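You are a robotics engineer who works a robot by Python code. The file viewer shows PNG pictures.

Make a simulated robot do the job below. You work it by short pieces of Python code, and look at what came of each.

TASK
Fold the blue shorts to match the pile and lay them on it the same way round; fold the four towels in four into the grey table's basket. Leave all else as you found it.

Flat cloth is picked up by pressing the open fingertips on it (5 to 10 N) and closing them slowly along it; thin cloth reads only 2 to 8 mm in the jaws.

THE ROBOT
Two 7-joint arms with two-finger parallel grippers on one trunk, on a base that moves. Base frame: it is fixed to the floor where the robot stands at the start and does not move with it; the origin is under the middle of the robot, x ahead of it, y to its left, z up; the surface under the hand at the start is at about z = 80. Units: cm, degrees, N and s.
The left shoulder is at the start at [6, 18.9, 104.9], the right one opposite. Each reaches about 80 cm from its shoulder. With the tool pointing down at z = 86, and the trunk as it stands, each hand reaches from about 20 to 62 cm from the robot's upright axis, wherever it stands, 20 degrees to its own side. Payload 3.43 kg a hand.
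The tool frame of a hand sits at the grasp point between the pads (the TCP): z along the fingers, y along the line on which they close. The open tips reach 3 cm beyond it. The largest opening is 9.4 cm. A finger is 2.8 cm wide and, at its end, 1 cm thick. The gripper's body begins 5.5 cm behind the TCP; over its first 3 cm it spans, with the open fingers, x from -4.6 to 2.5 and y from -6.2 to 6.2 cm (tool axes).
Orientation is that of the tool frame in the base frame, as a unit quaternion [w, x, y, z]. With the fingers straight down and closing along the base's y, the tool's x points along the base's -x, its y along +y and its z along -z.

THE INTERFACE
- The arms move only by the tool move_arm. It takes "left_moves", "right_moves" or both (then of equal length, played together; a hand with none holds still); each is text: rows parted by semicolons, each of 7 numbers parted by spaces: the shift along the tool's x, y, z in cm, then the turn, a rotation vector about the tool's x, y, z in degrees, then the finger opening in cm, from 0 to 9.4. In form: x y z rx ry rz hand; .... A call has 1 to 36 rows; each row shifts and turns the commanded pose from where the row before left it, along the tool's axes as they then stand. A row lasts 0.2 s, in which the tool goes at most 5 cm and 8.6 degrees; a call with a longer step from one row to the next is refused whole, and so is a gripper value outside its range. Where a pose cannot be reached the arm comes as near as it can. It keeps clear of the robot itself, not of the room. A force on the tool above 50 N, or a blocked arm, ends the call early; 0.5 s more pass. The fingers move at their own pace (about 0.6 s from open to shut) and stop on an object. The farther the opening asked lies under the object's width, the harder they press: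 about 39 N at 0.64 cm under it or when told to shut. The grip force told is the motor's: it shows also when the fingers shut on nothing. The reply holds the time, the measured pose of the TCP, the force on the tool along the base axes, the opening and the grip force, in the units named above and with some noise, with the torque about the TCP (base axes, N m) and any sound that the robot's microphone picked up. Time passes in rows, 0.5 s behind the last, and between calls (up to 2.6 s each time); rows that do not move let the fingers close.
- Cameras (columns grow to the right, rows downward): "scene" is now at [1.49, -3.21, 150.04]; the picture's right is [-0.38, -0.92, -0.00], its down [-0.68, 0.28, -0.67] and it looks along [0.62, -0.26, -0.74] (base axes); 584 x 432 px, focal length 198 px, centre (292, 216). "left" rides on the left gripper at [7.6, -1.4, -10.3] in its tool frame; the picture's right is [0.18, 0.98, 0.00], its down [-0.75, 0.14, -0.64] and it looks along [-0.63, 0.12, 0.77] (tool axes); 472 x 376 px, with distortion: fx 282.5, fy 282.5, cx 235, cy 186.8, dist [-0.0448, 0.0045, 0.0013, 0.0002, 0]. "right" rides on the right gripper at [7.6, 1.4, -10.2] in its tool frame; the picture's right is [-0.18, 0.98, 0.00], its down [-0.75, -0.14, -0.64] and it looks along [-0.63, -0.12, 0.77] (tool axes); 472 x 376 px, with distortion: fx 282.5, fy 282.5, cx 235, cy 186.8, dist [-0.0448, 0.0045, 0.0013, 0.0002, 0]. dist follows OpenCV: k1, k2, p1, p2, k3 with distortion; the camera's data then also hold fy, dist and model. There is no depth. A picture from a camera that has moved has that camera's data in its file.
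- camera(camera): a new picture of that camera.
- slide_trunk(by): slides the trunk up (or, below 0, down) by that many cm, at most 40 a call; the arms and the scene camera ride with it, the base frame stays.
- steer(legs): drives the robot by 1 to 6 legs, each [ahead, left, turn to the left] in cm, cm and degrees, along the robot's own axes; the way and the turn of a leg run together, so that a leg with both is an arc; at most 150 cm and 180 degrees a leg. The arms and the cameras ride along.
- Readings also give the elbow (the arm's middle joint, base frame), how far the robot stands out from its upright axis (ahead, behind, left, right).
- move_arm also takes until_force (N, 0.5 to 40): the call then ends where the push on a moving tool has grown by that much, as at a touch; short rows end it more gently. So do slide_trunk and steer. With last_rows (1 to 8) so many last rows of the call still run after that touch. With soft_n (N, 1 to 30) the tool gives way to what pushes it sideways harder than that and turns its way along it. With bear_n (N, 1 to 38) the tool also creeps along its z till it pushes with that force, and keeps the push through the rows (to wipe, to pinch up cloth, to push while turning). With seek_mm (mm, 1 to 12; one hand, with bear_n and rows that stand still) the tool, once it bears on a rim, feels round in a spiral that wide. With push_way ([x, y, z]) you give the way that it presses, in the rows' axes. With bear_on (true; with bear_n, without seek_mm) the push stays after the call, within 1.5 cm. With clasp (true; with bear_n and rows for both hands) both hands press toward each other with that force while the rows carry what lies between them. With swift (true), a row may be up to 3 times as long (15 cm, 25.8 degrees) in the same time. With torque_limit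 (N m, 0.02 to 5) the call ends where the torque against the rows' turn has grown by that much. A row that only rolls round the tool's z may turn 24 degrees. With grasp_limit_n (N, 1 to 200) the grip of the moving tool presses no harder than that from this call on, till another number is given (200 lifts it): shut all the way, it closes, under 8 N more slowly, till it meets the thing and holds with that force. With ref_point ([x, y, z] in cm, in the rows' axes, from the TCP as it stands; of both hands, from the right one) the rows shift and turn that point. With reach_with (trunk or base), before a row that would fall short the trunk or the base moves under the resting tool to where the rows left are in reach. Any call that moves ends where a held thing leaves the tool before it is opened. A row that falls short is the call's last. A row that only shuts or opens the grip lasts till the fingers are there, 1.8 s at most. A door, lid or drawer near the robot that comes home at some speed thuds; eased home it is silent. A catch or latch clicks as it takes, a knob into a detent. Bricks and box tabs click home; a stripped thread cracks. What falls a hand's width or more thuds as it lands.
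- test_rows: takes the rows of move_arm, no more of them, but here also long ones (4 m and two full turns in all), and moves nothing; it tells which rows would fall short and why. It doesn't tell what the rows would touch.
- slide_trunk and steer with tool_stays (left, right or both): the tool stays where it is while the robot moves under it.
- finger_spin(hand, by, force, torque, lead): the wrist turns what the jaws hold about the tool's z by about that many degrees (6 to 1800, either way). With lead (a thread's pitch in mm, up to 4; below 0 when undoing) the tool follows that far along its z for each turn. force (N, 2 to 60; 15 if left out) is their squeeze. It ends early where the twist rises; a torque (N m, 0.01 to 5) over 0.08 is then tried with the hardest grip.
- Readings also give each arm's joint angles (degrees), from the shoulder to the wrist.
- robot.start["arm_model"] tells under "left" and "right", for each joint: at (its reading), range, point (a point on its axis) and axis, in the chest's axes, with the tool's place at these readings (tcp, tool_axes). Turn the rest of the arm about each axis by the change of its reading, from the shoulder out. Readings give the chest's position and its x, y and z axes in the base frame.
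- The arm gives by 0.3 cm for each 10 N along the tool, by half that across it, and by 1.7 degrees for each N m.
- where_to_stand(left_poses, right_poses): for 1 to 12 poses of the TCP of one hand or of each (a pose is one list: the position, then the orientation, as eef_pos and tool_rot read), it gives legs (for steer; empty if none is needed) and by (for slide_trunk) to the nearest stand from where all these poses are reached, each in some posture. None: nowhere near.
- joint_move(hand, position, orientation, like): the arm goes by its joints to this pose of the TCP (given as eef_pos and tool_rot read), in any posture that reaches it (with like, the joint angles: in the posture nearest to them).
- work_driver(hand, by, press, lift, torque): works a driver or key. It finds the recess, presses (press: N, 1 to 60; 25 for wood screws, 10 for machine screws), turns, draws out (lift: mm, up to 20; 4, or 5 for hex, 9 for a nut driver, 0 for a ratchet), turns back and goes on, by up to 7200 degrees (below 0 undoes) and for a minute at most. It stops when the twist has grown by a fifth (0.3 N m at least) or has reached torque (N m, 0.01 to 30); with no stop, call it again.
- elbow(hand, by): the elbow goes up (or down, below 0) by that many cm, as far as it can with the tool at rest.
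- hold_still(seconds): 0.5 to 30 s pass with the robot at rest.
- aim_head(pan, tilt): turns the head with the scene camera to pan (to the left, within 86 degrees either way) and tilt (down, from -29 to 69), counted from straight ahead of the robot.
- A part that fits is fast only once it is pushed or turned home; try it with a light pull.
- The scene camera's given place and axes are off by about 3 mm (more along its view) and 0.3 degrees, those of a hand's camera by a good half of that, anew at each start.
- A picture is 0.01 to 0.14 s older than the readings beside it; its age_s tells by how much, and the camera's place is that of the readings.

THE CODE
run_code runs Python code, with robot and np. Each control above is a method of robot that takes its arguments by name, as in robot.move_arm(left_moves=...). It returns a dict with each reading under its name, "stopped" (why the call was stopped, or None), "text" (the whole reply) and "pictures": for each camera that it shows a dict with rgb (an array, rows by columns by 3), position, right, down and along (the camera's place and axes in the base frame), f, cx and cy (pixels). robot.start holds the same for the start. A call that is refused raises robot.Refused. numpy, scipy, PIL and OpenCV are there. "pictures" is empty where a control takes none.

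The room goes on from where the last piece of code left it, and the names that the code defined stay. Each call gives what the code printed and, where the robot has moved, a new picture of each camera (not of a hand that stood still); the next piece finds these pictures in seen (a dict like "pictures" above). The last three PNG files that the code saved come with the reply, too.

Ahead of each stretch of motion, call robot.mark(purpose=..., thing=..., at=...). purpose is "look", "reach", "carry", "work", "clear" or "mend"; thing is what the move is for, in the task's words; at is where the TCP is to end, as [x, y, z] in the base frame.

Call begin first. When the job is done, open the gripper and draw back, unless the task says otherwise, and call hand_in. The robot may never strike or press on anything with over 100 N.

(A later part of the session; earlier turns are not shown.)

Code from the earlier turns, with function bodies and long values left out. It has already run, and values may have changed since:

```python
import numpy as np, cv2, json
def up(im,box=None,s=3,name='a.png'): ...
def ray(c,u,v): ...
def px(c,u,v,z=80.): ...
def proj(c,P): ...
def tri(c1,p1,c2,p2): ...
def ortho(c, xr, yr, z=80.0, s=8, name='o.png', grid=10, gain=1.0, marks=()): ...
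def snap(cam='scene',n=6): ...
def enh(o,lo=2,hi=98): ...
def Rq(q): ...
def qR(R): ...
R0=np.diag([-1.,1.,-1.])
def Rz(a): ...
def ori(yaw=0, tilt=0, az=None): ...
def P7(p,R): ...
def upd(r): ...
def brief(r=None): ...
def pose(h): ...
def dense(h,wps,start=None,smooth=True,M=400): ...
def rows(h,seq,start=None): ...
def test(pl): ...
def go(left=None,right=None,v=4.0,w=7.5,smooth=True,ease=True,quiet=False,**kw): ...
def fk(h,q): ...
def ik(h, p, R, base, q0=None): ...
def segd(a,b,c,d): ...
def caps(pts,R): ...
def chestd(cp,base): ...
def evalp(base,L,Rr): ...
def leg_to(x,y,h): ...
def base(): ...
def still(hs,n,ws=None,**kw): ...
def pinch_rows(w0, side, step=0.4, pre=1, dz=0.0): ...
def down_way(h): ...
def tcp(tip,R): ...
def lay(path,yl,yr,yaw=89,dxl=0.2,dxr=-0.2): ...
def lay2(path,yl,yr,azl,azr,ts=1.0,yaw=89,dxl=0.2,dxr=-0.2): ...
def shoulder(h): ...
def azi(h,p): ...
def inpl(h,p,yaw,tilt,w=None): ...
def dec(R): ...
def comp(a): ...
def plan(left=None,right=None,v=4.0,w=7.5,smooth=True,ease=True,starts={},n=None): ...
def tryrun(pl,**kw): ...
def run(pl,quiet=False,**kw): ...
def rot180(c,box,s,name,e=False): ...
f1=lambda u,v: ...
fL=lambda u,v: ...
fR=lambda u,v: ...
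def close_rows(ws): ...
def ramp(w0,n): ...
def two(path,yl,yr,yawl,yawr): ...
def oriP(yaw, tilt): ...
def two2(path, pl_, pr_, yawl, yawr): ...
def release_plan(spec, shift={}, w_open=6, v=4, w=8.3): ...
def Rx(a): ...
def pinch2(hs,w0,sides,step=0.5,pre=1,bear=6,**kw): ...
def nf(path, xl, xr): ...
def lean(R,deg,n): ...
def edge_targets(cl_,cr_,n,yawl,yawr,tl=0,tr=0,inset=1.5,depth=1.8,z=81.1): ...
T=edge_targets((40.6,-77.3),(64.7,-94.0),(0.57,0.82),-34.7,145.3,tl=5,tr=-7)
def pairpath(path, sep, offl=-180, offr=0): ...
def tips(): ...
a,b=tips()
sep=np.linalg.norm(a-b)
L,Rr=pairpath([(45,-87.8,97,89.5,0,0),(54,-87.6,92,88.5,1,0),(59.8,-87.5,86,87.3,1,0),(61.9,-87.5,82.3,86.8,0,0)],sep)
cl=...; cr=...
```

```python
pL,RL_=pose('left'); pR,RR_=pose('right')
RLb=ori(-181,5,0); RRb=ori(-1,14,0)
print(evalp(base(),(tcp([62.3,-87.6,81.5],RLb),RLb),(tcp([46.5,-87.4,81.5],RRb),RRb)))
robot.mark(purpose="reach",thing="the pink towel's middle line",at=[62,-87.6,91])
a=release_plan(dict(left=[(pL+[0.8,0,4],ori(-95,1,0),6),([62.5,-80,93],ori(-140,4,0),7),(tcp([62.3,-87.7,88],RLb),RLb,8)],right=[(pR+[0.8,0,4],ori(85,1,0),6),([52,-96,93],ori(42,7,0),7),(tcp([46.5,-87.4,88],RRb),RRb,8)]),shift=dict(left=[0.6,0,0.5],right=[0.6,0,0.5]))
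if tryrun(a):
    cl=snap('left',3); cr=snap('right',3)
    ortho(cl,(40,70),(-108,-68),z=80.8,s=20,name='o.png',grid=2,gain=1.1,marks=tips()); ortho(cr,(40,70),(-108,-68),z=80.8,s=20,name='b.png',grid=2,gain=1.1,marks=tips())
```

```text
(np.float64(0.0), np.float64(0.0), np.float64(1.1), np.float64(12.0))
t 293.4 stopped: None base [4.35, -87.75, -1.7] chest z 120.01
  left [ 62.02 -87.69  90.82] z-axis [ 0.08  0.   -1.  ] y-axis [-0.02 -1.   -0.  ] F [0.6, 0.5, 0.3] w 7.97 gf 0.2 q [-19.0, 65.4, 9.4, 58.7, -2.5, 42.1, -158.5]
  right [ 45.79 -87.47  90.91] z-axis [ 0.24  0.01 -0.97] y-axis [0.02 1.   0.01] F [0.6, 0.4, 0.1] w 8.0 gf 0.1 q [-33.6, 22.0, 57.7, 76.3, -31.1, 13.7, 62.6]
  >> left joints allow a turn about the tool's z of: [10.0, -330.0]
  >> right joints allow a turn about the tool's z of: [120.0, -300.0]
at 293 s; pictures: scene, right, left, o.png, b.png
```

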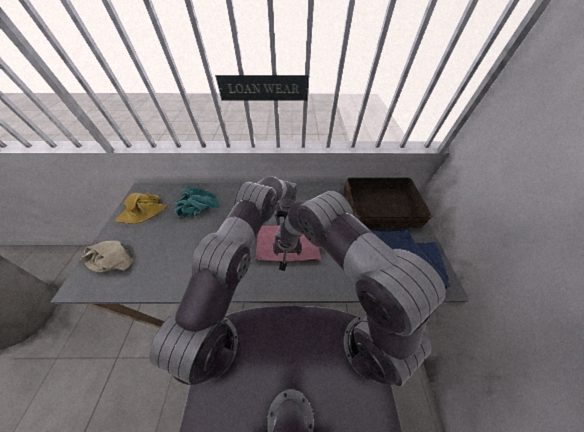

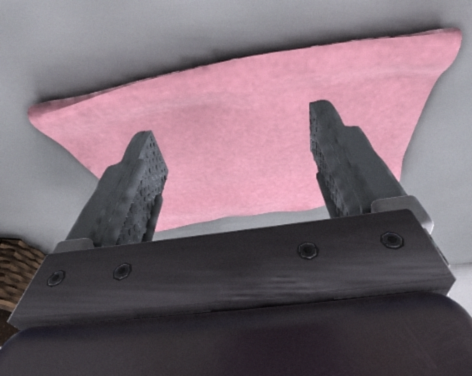

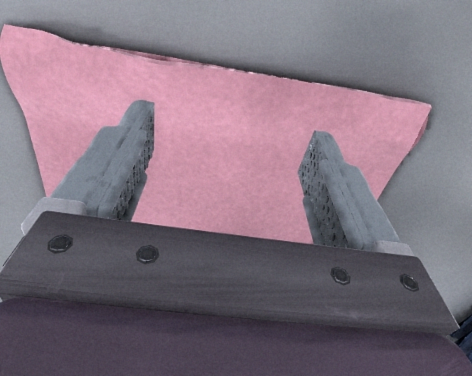

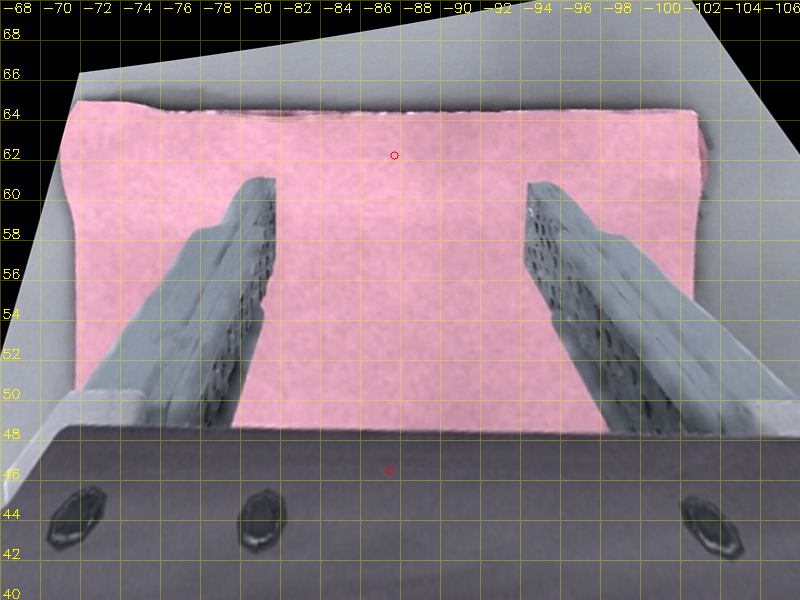

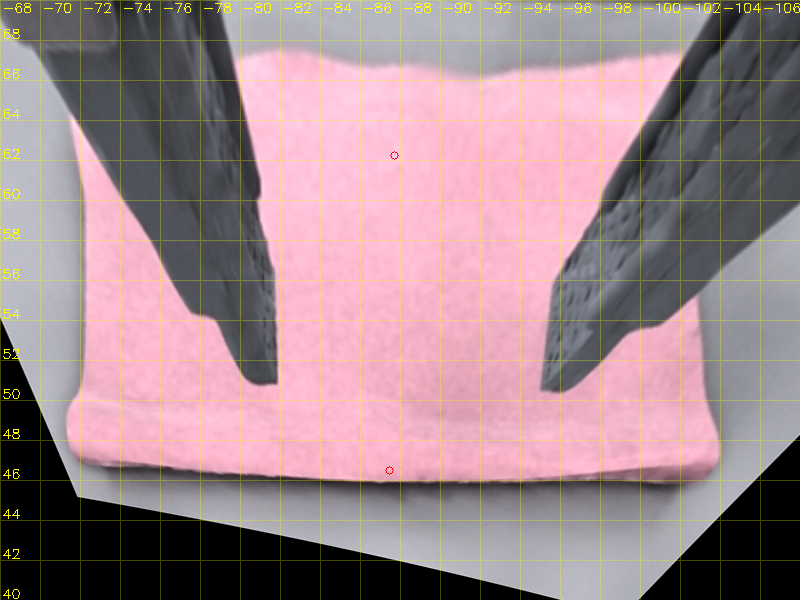

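```python
cl=snap('left',8); cr=snap('right',8)
up(enh(cl['rgb'][0:200,236:472]),None,6,'a.png'); up(enh(cl['rgb'][0:160,0:236]),None,6,'b.png'); up(enh(cr['rgb'][60:240,0:236]),None,5,'c.png')
```

```text
at 293 s; pictures: a.png, b.png, c.png
```

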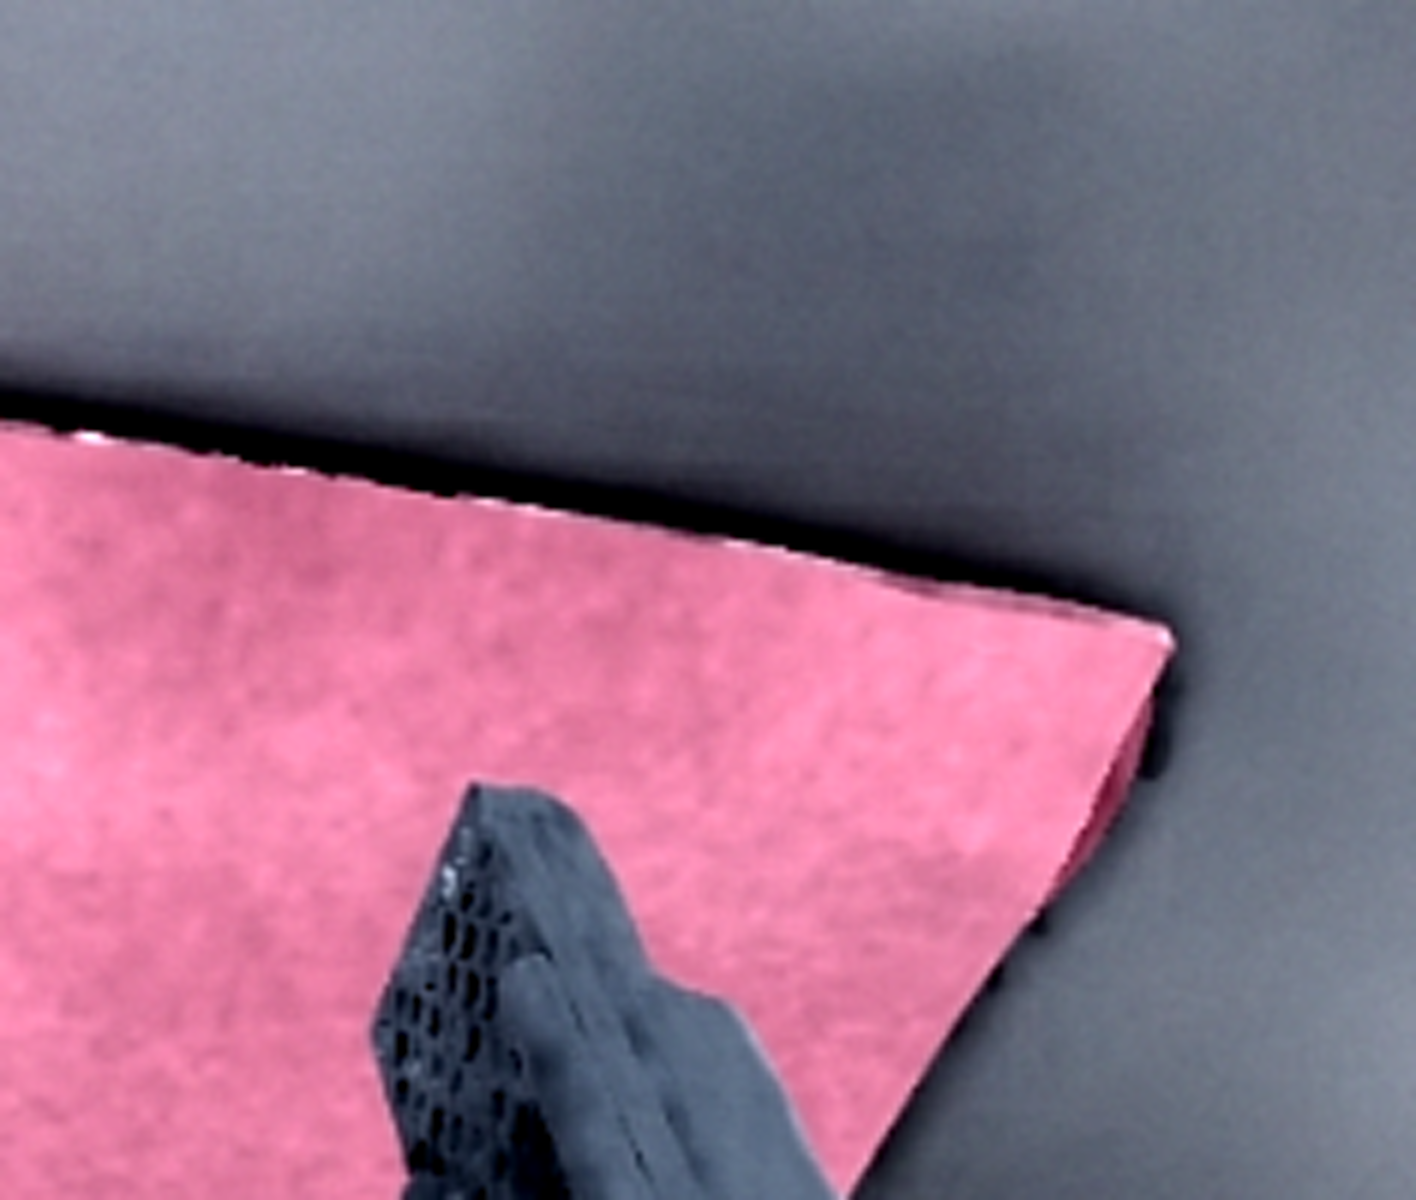

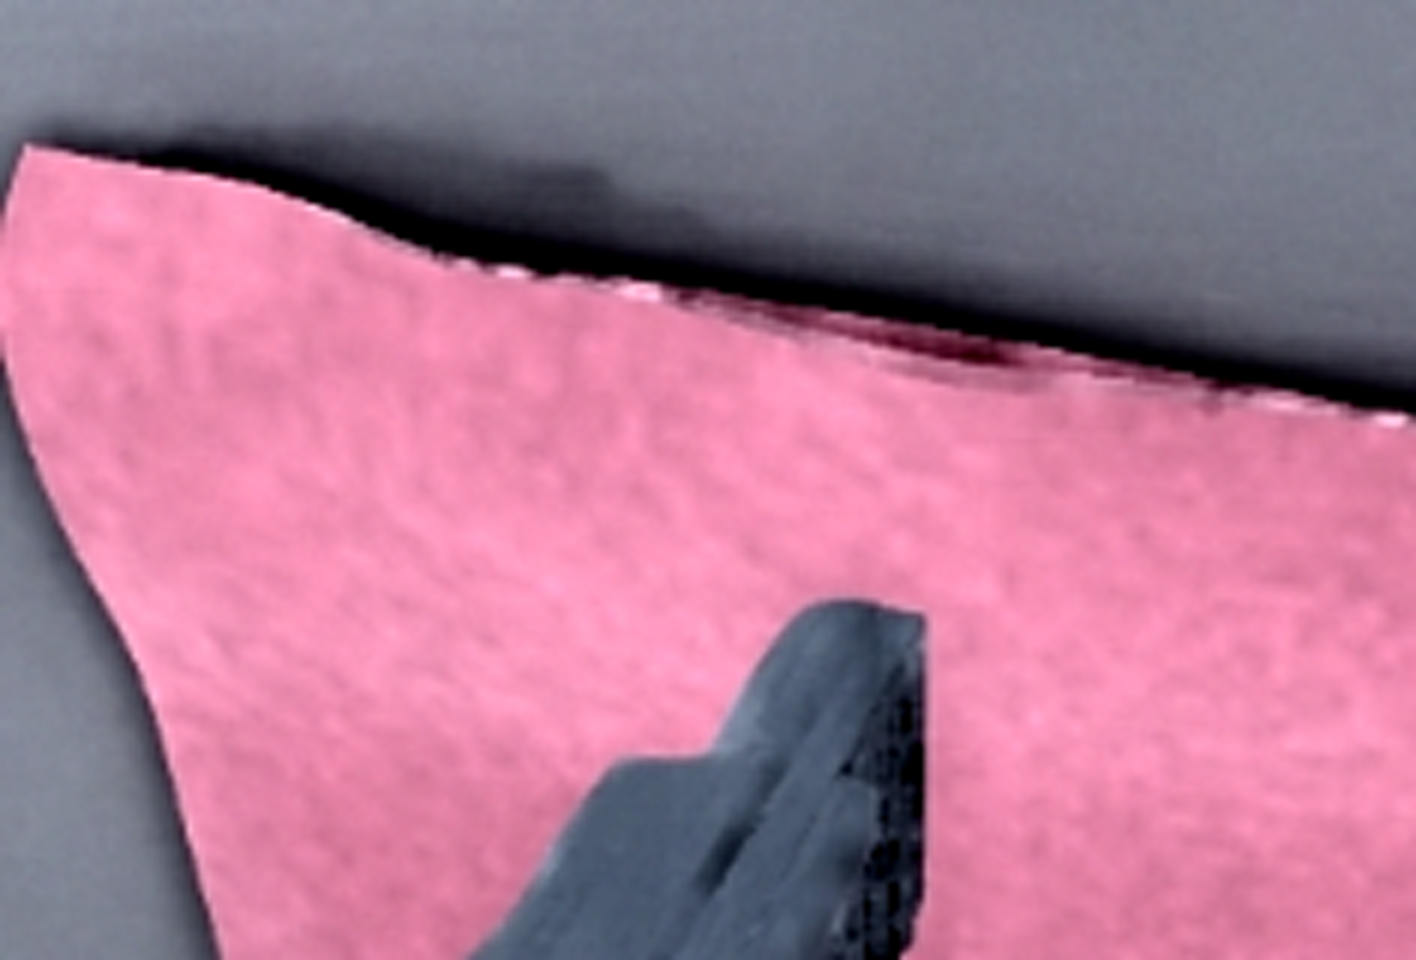

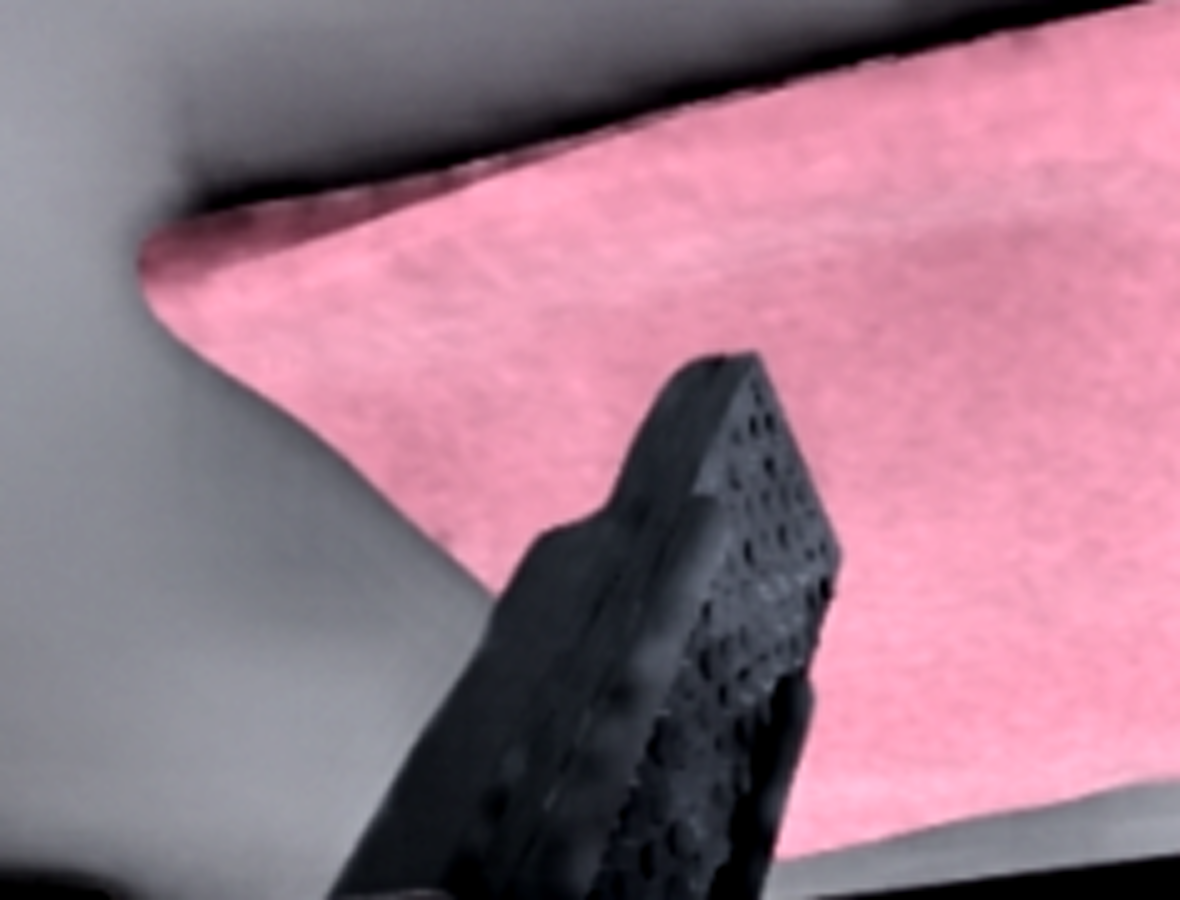

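```python
import inspect
brief()
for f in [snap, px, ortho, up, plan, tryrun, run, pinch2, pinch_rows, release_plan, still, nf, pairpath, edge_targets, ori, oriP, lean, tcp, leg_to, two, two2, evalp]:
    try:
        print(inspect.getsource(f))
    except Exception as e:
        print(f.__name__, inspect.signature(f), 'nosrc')
```

```text
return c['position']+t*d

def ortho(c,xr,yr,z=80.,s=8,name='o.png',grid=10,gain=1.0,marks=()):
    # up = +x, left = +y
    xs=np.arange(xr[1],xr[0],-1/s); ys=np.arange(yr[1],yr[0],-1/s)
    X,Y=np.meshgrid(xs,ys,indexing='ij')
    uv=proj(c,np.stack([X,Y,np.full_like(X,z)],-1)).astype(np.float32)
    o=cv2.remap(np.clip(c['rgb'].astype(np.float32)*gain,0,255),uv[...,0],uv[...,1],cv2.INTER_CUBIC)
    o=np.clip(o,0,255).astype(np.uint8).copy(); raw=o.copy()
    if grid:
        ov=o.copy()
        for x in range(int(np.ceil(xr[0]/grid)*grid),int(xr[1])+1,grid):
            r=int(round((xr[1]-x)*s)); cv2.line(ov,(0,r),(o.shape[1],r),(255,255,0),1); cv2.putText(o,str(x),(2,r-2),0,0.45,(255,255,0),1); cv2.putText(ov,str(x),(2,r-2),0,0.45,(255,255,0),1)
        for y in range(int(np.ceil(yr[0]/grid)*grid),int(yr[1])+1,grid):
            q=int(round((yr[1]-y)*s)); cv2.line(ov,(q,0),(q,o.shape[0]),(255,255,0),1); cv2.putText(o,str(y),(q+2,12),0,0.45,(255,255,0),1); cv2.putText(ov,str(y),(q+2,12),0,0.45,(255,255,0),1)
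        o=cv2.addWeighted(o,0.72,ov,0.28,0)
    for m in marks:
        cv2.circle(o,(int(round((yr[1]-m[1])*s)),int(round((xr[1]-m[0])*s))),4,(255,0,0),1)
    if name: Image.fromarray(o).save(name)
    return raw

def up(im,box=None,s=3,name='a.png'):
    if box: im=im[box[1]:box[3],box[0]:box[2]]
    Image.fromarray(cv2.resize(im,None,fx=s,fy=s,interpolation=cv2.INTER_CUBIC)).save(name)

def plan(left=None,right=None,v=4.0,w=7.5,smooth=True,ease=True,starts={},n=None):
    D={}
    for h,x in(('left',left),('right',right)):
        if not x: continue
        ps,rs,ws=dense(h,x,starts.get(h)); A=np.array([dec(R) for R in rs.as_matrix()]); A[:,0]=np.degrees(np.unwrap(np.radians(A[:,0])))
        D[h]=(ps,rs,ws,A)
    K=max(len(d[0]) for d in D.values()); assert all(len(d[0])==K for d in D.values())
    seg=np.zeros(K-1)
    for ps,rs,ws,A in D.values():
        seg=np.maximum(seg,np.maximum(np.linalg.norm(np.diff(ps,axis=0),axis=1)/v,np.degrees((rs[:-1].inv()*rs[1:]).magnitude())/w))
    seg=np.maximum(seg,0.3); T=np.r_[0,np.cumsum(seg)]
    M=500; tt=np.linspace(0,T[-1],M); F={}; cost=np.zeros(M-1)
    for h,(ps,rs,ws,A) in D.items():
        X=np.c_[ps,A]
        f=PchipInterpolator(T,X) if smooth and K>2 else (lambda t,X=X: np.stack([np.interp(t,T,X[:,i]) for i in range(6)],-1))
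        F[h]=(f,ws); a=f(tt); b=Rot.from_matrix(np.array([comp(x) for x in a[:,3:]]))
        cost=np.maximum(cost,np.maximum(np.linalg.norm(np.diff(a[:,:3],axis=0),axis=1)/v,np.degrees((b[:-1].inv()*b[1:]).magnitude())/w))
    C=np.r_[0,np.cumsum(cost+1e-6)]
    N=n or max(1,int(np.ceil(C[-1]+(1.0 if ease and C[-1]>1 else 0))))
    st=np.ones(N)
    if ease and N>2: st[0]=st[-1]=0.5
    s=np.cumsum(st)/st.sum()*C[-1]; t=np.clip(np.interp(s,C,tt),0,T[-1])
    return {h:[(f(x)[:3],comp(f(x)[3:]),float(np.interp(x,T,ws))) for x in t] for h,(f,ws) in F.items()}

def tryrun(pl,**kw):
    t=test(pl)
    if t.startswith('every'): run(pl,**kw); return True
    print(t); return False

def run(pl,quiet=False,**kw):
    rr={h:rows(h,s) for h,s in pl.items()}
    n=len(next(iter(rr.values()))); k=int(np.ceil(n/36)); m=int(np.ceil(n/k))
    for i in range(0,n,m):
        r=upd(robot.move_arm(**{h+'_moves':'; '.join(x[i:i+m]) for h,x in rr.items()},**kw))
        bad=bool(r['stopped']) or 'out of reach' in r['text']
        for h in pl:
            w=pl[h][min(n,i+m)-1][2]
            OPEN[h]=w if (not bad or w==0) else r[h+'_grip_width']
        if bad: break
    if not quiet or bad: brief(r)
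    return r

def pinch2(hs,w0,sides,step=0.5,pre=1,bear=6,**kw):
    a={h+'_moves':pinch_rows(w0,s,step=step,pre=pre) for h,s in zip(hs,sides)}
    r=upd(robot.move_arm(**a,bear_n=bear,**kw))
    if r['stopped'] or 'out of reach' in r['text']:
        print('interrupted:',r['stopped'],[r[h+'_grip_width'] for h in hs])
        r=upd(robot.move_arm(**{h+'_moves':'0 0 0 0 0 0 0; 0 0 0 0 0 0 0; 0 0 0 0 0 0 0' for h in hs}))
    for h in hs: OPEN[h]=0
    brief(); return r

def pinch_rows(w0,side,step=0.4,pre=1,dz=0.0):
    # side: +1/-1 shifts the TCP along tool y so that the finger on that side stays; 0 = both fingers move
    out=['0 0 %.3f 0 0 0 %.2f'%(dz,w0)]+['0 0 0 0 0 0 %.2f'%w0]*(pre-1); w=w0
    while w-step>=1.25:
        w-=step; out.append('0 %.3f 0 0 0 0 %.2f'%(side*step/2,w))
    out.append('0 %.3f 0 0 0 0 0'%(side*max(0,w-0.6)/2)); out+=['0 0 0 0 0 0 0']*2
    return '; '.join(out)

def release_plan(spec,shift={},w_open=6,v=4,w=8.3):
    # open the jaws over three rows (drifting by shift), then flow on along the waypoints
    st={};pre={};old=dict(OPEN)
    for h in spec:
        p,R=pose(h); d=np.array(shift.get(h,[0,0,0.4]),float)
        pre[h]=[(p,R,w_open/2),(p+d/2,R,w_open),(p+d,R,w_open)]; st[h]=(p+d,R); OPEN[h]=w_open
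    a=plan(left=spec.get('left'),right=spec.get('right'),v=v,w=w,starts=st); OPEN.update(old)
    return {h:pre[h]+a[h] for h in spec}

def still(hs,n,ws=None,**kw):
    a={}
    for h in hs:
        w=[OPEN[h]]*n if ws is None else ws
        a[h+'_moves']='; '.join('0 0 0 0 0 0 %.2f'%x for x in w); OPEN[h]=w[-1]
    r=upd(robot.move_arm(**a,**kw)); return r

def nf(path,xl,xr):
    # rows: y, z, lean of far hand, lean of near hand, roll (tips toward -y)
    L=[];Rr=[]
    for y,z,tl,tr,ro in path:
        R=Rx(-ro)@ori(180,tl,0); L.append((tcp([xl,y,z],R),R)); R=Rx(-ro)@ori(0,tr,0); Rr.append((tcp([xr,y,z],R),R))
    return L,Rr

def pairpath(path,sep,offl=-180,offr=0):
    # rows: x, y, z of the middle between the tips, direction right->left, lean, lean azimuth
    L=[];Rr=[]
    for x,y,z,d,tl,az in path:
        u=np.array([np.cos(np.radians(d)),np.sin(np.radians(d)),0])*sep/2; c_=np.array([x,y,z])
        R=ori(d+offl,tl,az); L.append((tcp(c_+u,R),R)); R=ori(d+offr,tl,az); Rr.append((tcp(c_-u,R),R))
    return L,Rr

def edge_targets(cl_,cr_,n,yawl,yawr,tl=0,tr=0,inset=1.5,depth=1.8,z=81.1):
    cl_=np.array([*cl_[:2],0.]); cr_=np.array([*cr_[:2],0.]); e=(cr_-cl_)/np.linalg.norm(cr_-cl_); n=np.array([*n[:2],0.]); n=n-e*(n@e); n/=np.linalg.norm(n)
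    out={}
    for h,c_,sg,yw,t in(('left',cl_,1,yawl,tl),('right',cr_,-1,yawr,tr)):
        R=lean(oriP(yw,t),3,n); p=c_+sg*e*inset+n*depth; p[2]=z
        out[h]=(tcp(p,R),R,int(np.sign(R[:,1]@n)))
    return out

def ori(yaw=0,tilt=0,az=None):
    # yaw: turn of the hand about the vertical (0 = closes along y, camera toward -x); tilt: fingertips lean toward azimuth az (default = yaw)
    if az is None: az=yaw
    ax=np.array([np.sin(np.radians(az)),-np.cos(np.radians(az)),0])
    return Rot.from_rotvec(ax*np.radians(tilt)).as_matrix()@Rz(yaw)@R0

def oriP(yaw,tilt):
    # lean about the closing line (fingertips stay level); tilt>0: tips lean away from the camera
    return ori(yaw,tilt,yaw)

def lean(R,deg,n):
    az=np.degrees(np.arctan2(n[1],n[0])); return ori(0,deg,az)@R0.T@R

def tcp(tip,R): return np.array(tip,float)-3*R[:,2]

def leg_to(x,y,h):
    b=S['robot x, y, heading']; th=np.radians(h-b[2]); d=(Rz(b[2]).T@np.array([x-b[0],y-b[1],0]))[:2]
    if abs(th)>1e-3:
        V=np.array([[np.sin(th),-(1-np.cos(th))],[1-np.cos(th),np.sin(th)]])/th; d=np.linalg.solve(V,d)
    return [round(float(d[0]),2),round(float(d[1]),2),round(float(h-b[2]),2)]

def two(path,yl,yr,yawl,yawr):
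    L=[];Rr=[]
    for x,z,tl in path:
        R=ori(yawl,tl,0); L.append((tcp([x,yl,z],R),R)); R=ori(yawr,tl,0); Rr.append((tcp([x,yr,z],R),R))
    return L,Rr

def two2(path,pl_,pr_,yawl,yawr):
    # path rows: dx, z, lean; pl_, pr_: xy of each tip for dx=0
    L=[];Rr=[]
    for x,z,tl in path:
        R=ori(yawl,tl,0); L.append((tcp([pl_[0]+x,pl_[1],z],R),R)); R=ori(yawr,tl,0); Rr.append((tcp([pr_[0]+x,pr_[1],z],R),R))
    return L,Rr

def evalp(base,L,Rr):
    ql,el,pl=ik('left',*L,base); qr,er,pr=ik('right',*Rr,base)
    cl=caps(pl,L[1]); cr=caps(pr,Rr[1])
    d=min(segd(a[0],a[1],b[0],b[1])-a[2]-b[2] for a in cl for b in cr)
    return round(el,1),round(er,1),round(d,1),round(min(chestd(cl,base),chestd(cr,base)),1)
at 293 s; pictures: none, as the robot has not moved
```

```python
cs=snap('scene',4); cl=snap('left',4); cr=snap('right',4)
ortho(cs,(25,100),(-165,-55),80.5,8,'o.png')
up(cl['rgb'],None,2,'l.png'); up(cr['rgb'],None,2,'r.png')
```

```text
at 293 s; pictures: o.png, l.png, r.png
```

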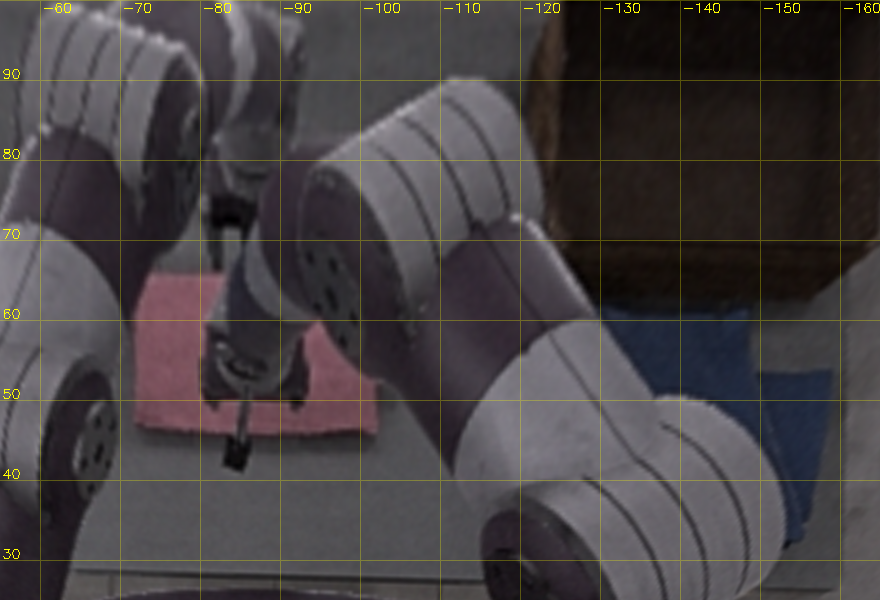

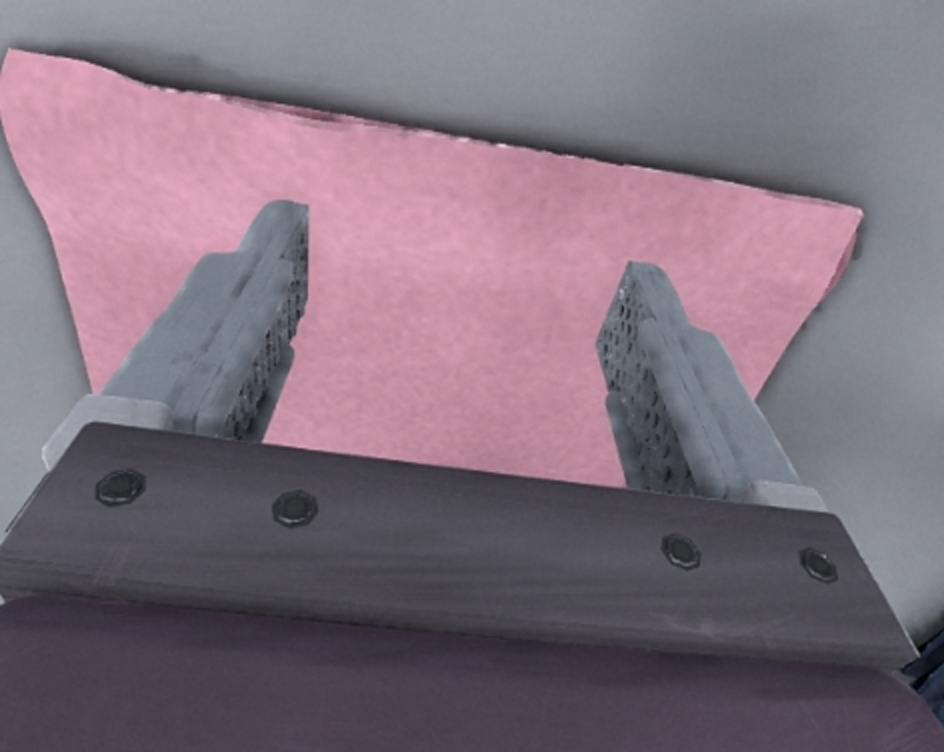

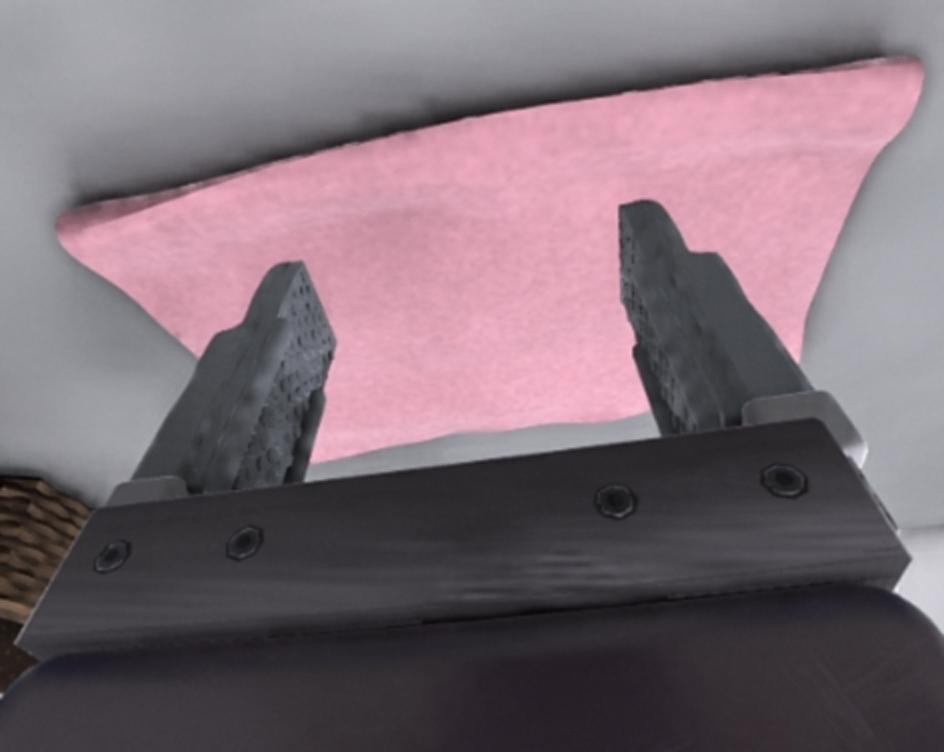

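```python
cl=snap('left',10)
print(cl['position'],cl['along'])
up(enh(cl['rgb'][10:110,0:240]),None,5,'a.png'); up(enh(cl['rgb'][50:190,230:450]),None,5,'b.png')
ortho(cl,(50,72),(-108,-68),81.0,25,'o.png',grid=2)
```

```text
[ 68.94 -86.35 101.66] [-0.5688 -0.1061 -0.8155]
at 293 s; pictures: a.png, b.png, o.png
```

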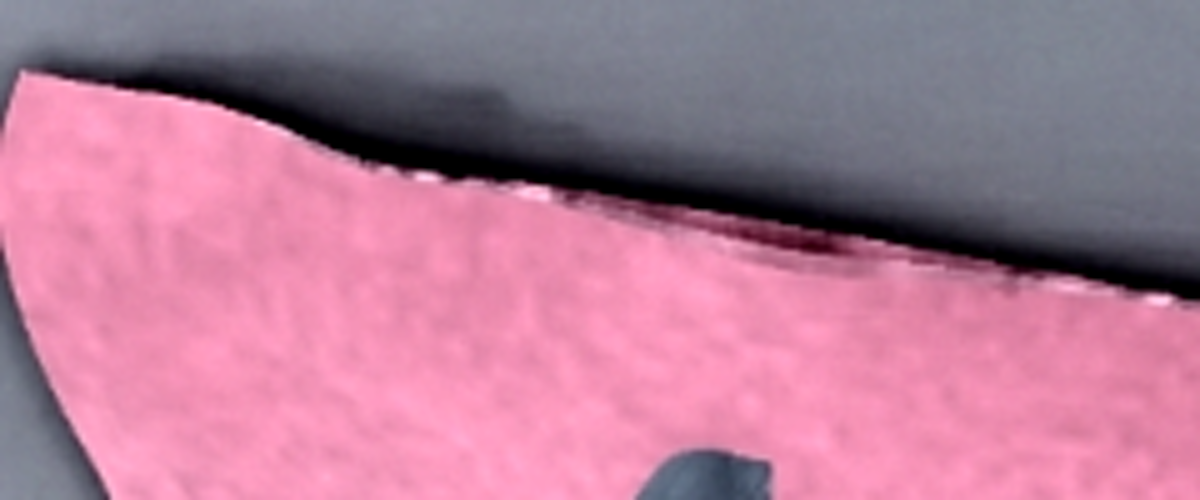

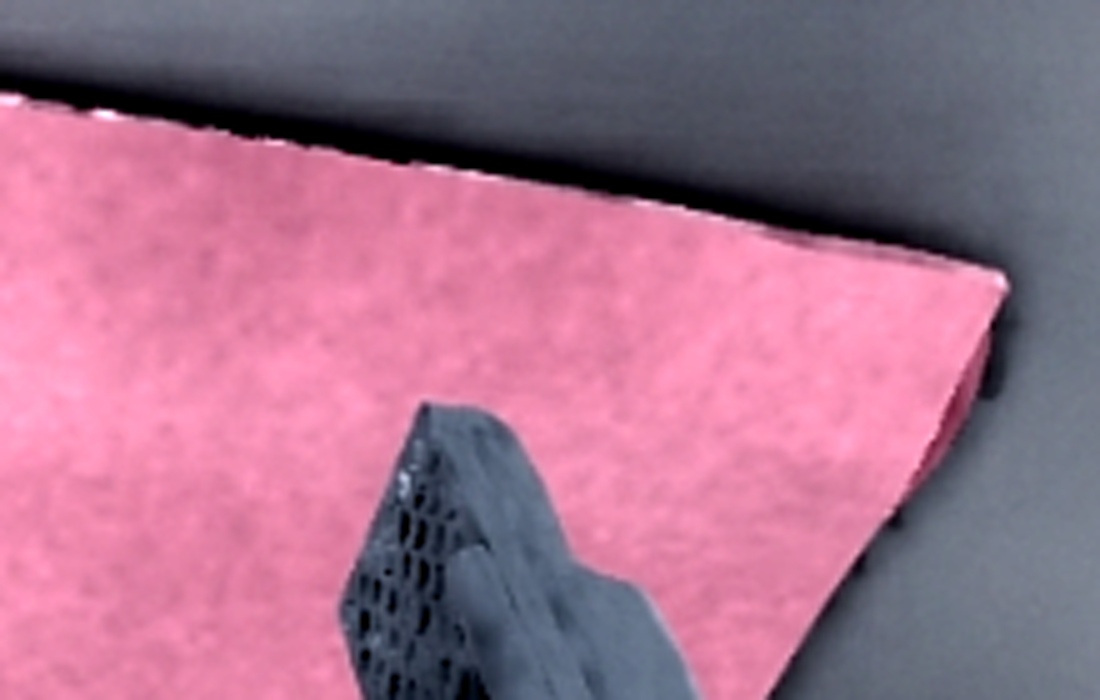

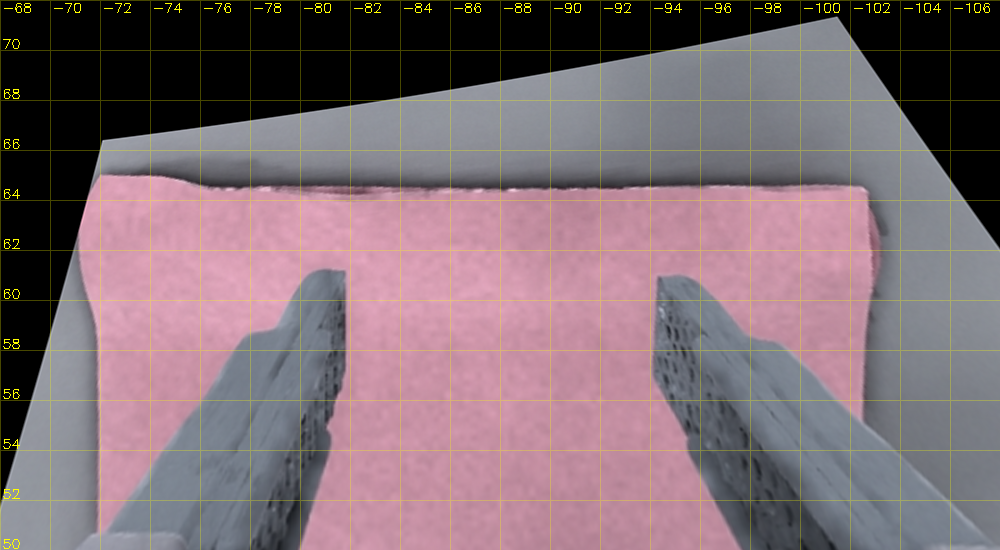

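```python
brief()
for x,tl in [(48,14),(41,14),(41,5),(41,0),(40,0),(40,-8)]:
    R=ori(-1,tl,0); q,e,_=ik('right',tcp([x,-87.5,81],R),R,base()); print(x,tl,np.round(q),round(e,2))
```

```text
t 293.4 stopped: None base [4.35, -87.75, -1.7] chest z 120.01
  left [ 62.02 -87.69  90.82] z-axis [ 0.08  0.   -1.  ] y-axis [-0.02 -1.   -0.  ] F [0.6, 0.5, 0.3] w 7.97 gf 0.2 q [-19.0, 65.4, 9.4, 58.7, -2.5, 42.1, -158.5]
  right [ 45.79 -87.47  90.91] z-axis [ 0.24  0.01 -0.97] y-axis [0.02 1.   0.01] F [0.6, 0.4, 0.1] w 8.0 gf 0.1 q [-33.6, 22.0, 57.7, 76.3, -31.1, 13.7, 62.6]
  >> left joints allow a turn about the tool's z of: [10.0, -330.0]
  >> right joints allow a turn about the tool's z of: [120.0, -300.0]
48 14 [-32.  33.  67.  56. -32.  13.  62.] 0.0
41 14 [-39.  16.  91.  51. -38.  14.  74.] 0.01
41 5 [-35.  36.  52.  79. -17.   9.  51.] 0.0
41 0 [-33.  44.  39.  85.   0.  13.  32.] 0.0
40 0 [-34.  43.  40.  86.   0.  11.  33.] 0.0
40 -8 [-32.  47.  37.  81.  10.  23.  21.] 0.0
at 293 s; pictures: none, as the robot has not moved
```

```python
robot.mark(purpose='mend',thing='pink towel',at=[42.5,-87.5,84.0])
R=ori(-1,-2,0)
pl=plan(right=[(tcp([48.8,-87.5,84],ori(-1,3,0)),ori(-1,3,0),8),(tcp([49.5,-87.5,81.7],R),R,8)])
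if tryrun(pl,quiet=True):
    r=still(['right'],4,bear_n=4); brief()
    p,R=pose('right'); d=R.T@np.array([-1,0,0.])
    rws='; '.join('%.3f %.3f %.3f 0 0 0 8'%tuple(d*s) for s in [0.6,1.0,1.2,1.2,1.2,1.2,0.6])
    r=upd(robot.move_arm(right_moves=rws,bear_n=4)); brief()
cl=snap('left',6); ortho(cl,(48,72),(-108,-68),81.0,25,'o.png',grid=2)
```

```text
t 295.6 stopped: None base [4.35, -87.75, -1.7] chest z 120.02
  left [ 62.03 -87.67  90.82] z-axis [ 0.08  0.   -1.  ] y-axis [-0.02 -1.   -0.  ] F [0.4, 0.0, 0.1] w 7.97 gf 0.1 q [-19.0, 65.3, 9.4, 58.8, -2.5, 42.0, -158.4]
  right [ 49.66 -87.5   84.19] z-axis [-0.03  0.   -1.  ] y-axis [ 0.02  1.   -0.  ] F [0.2, -0.3, 1.5] w 8.0 gf 0.0 q [-27.3, 52.9, 34.4, 64.0, 1.6, 30.3, 25.2]
  >> right joints allow a turn about the tool's z of: [140.0, -190.0]
t 297.5 stopped: None base [4.35, -87.75, -1.7] chest z 120.02
  left [ 62.03 -87.66  90.81] z-axis [ 0.08  0.   -1.  ] y-axis [-0.02 -1.   -0.  ] F [0.5, 0.1, 0.1] w 7.97 gf 0.0 q [-19.0, 65.4, 9.4, 58.7, -2.5, 42.1, -158.5]
  right [ 42.65 -87.54  84.05] z-axis [-0.03 -0.   -1.  ] y-axis [ 0.02  1.   -0.  ] F [1.4, 0.6, 3.2] w 8.0 gf 0.1 q [-31.9, 43.1, 42.7, 76.4, 1.6, 19.2, 29.7]
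  >> right joints allow a turn about the tool's z of: [140.0, -200.0]
at 298 s; pictures: scene, right, o.png
```

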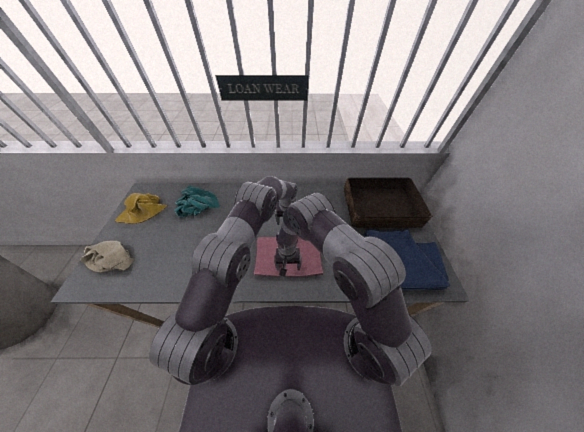

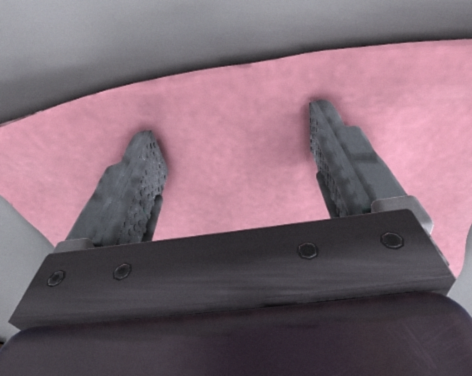

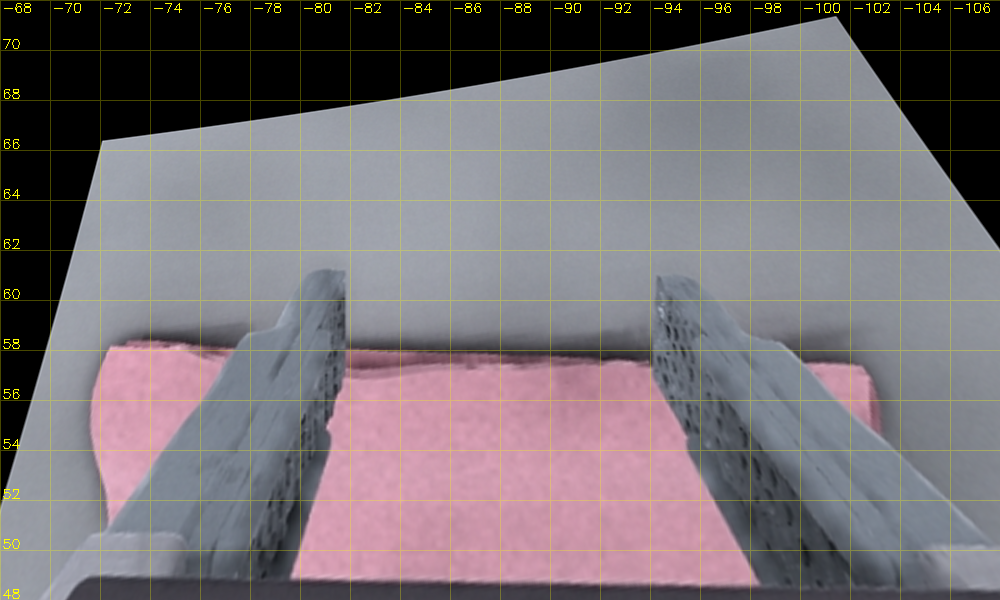

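```python
cl=snap('left',12)
up(cl['rgb'],None,2,'l.png')
print(proj(cl,[[58,-72,81],[58,-87,81],[57,-103,81]]))
up(cl['rgb'],(0,100,240,200),5,'a.png'); up(cl['rgb'],(230,130,450,240),5,'b.png')
```

```text
[[ 28.03747157 123.27286987]
 [217.72000749 149.62177748]
 [390.64593963 185.03899364]]
at 298 s; pictures: l.png, a.png, b.png
```

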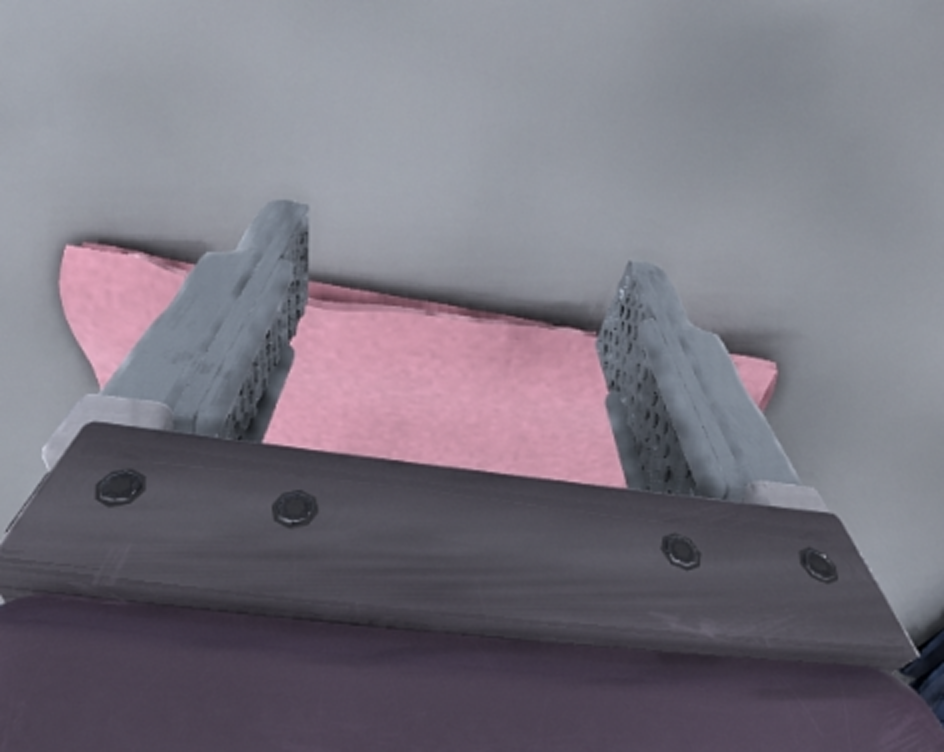

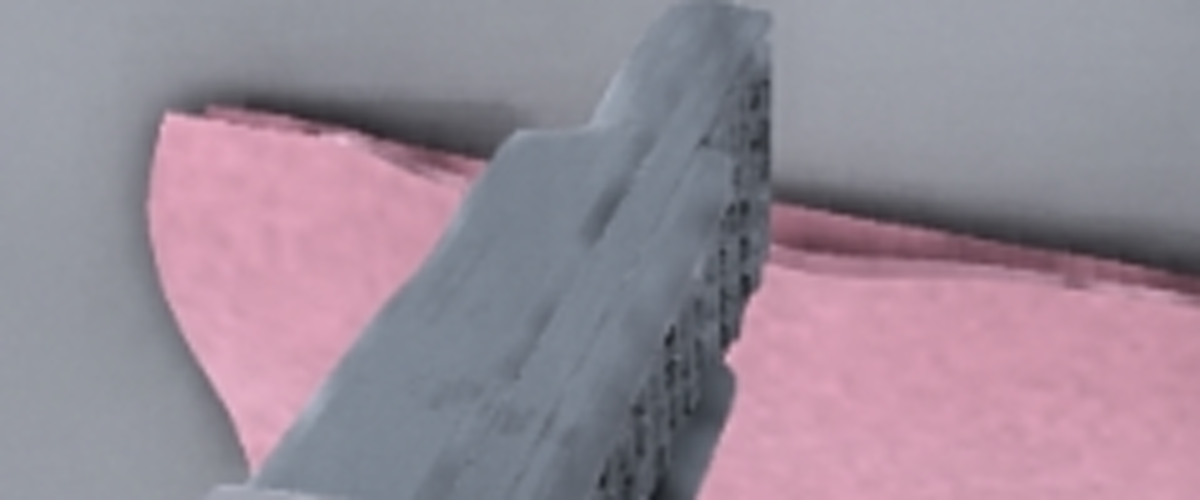

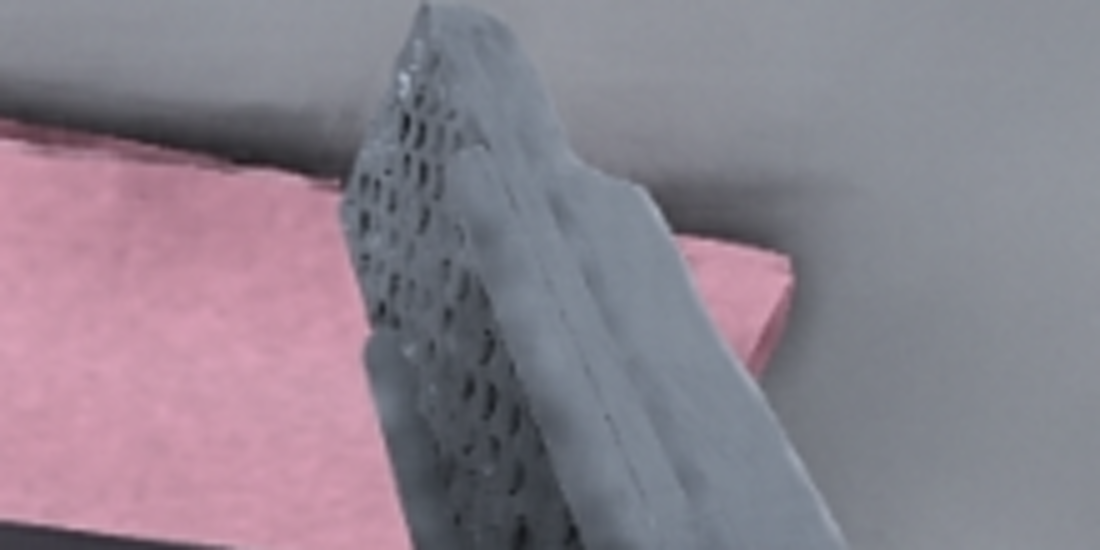

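```python
cs=snap('scene',6); ortho(cs,(30,65),(-110,-65),81.2,20,'o.png',grid=5,gain=1.4)
cr=snap('right',4); ortho(cr,(30,55),(-105,-70),81.2,20,'a.png',grid=2)
```

```text
at 298 s; pictures: o.png, a.png
```

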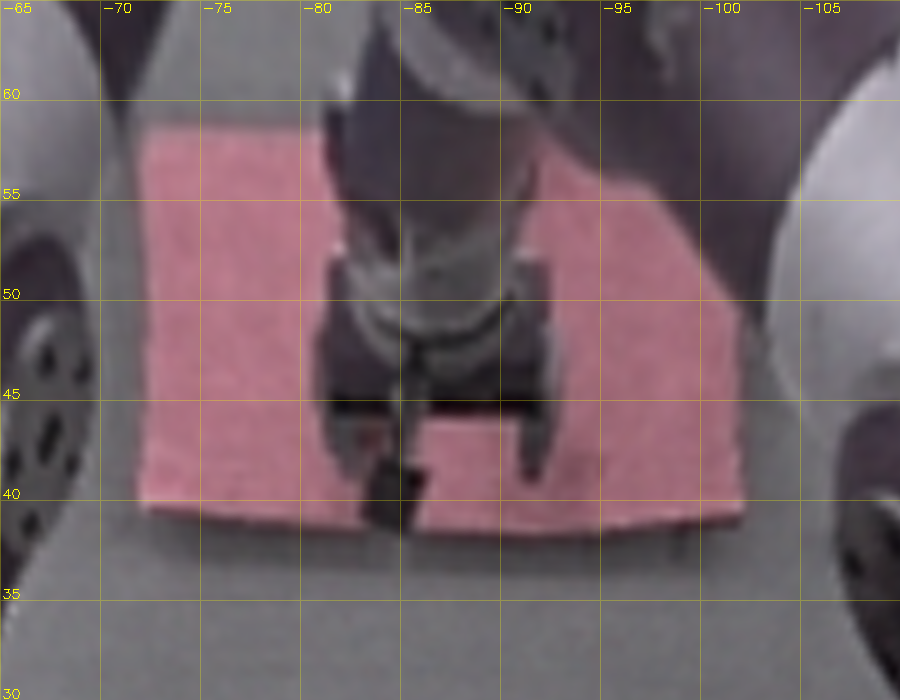

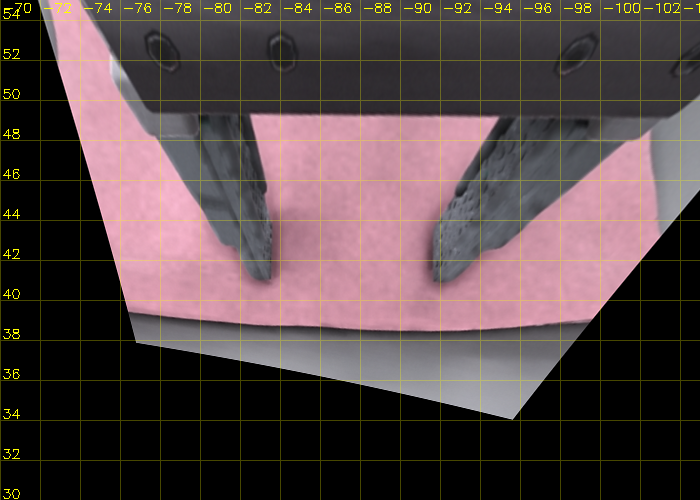

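```python
T=edge_targets((39.5,-72.0),(39.0,-102.2),(1,0),-91,89,16,16,inset=2.0,depth=1.5,z=81.6)
pL,RL,sL=T['left']; pR,RR,sR=T['right']
for h in T: print(h,np.round(ik(h,T[h][0],T[h][1],base())[0]),T[h][2])
p0,R0r=pose('right'); p0l,R0l=pose('left')
pl=plan(left=[(p0l+[-1,2,1],ori(-172,5,0),7),(pL+[1,0,5],RL,4.2),(pL,RL,4.2)],
        right=[(p0+[0,-0.5,3.5],R0r,7.5),(pR+[0,0,4],RR,4.2),(pR,RR,4.2)])
print(len(pl['left']),test(pl))
```

```text
left [  4.  47.  30. 109. -68. -17. -27.] 1
right [ -2.  46.  31. 107. -67. -17. -23.] -1
18 every row is in reach
at 298 s; pictures: scene
```

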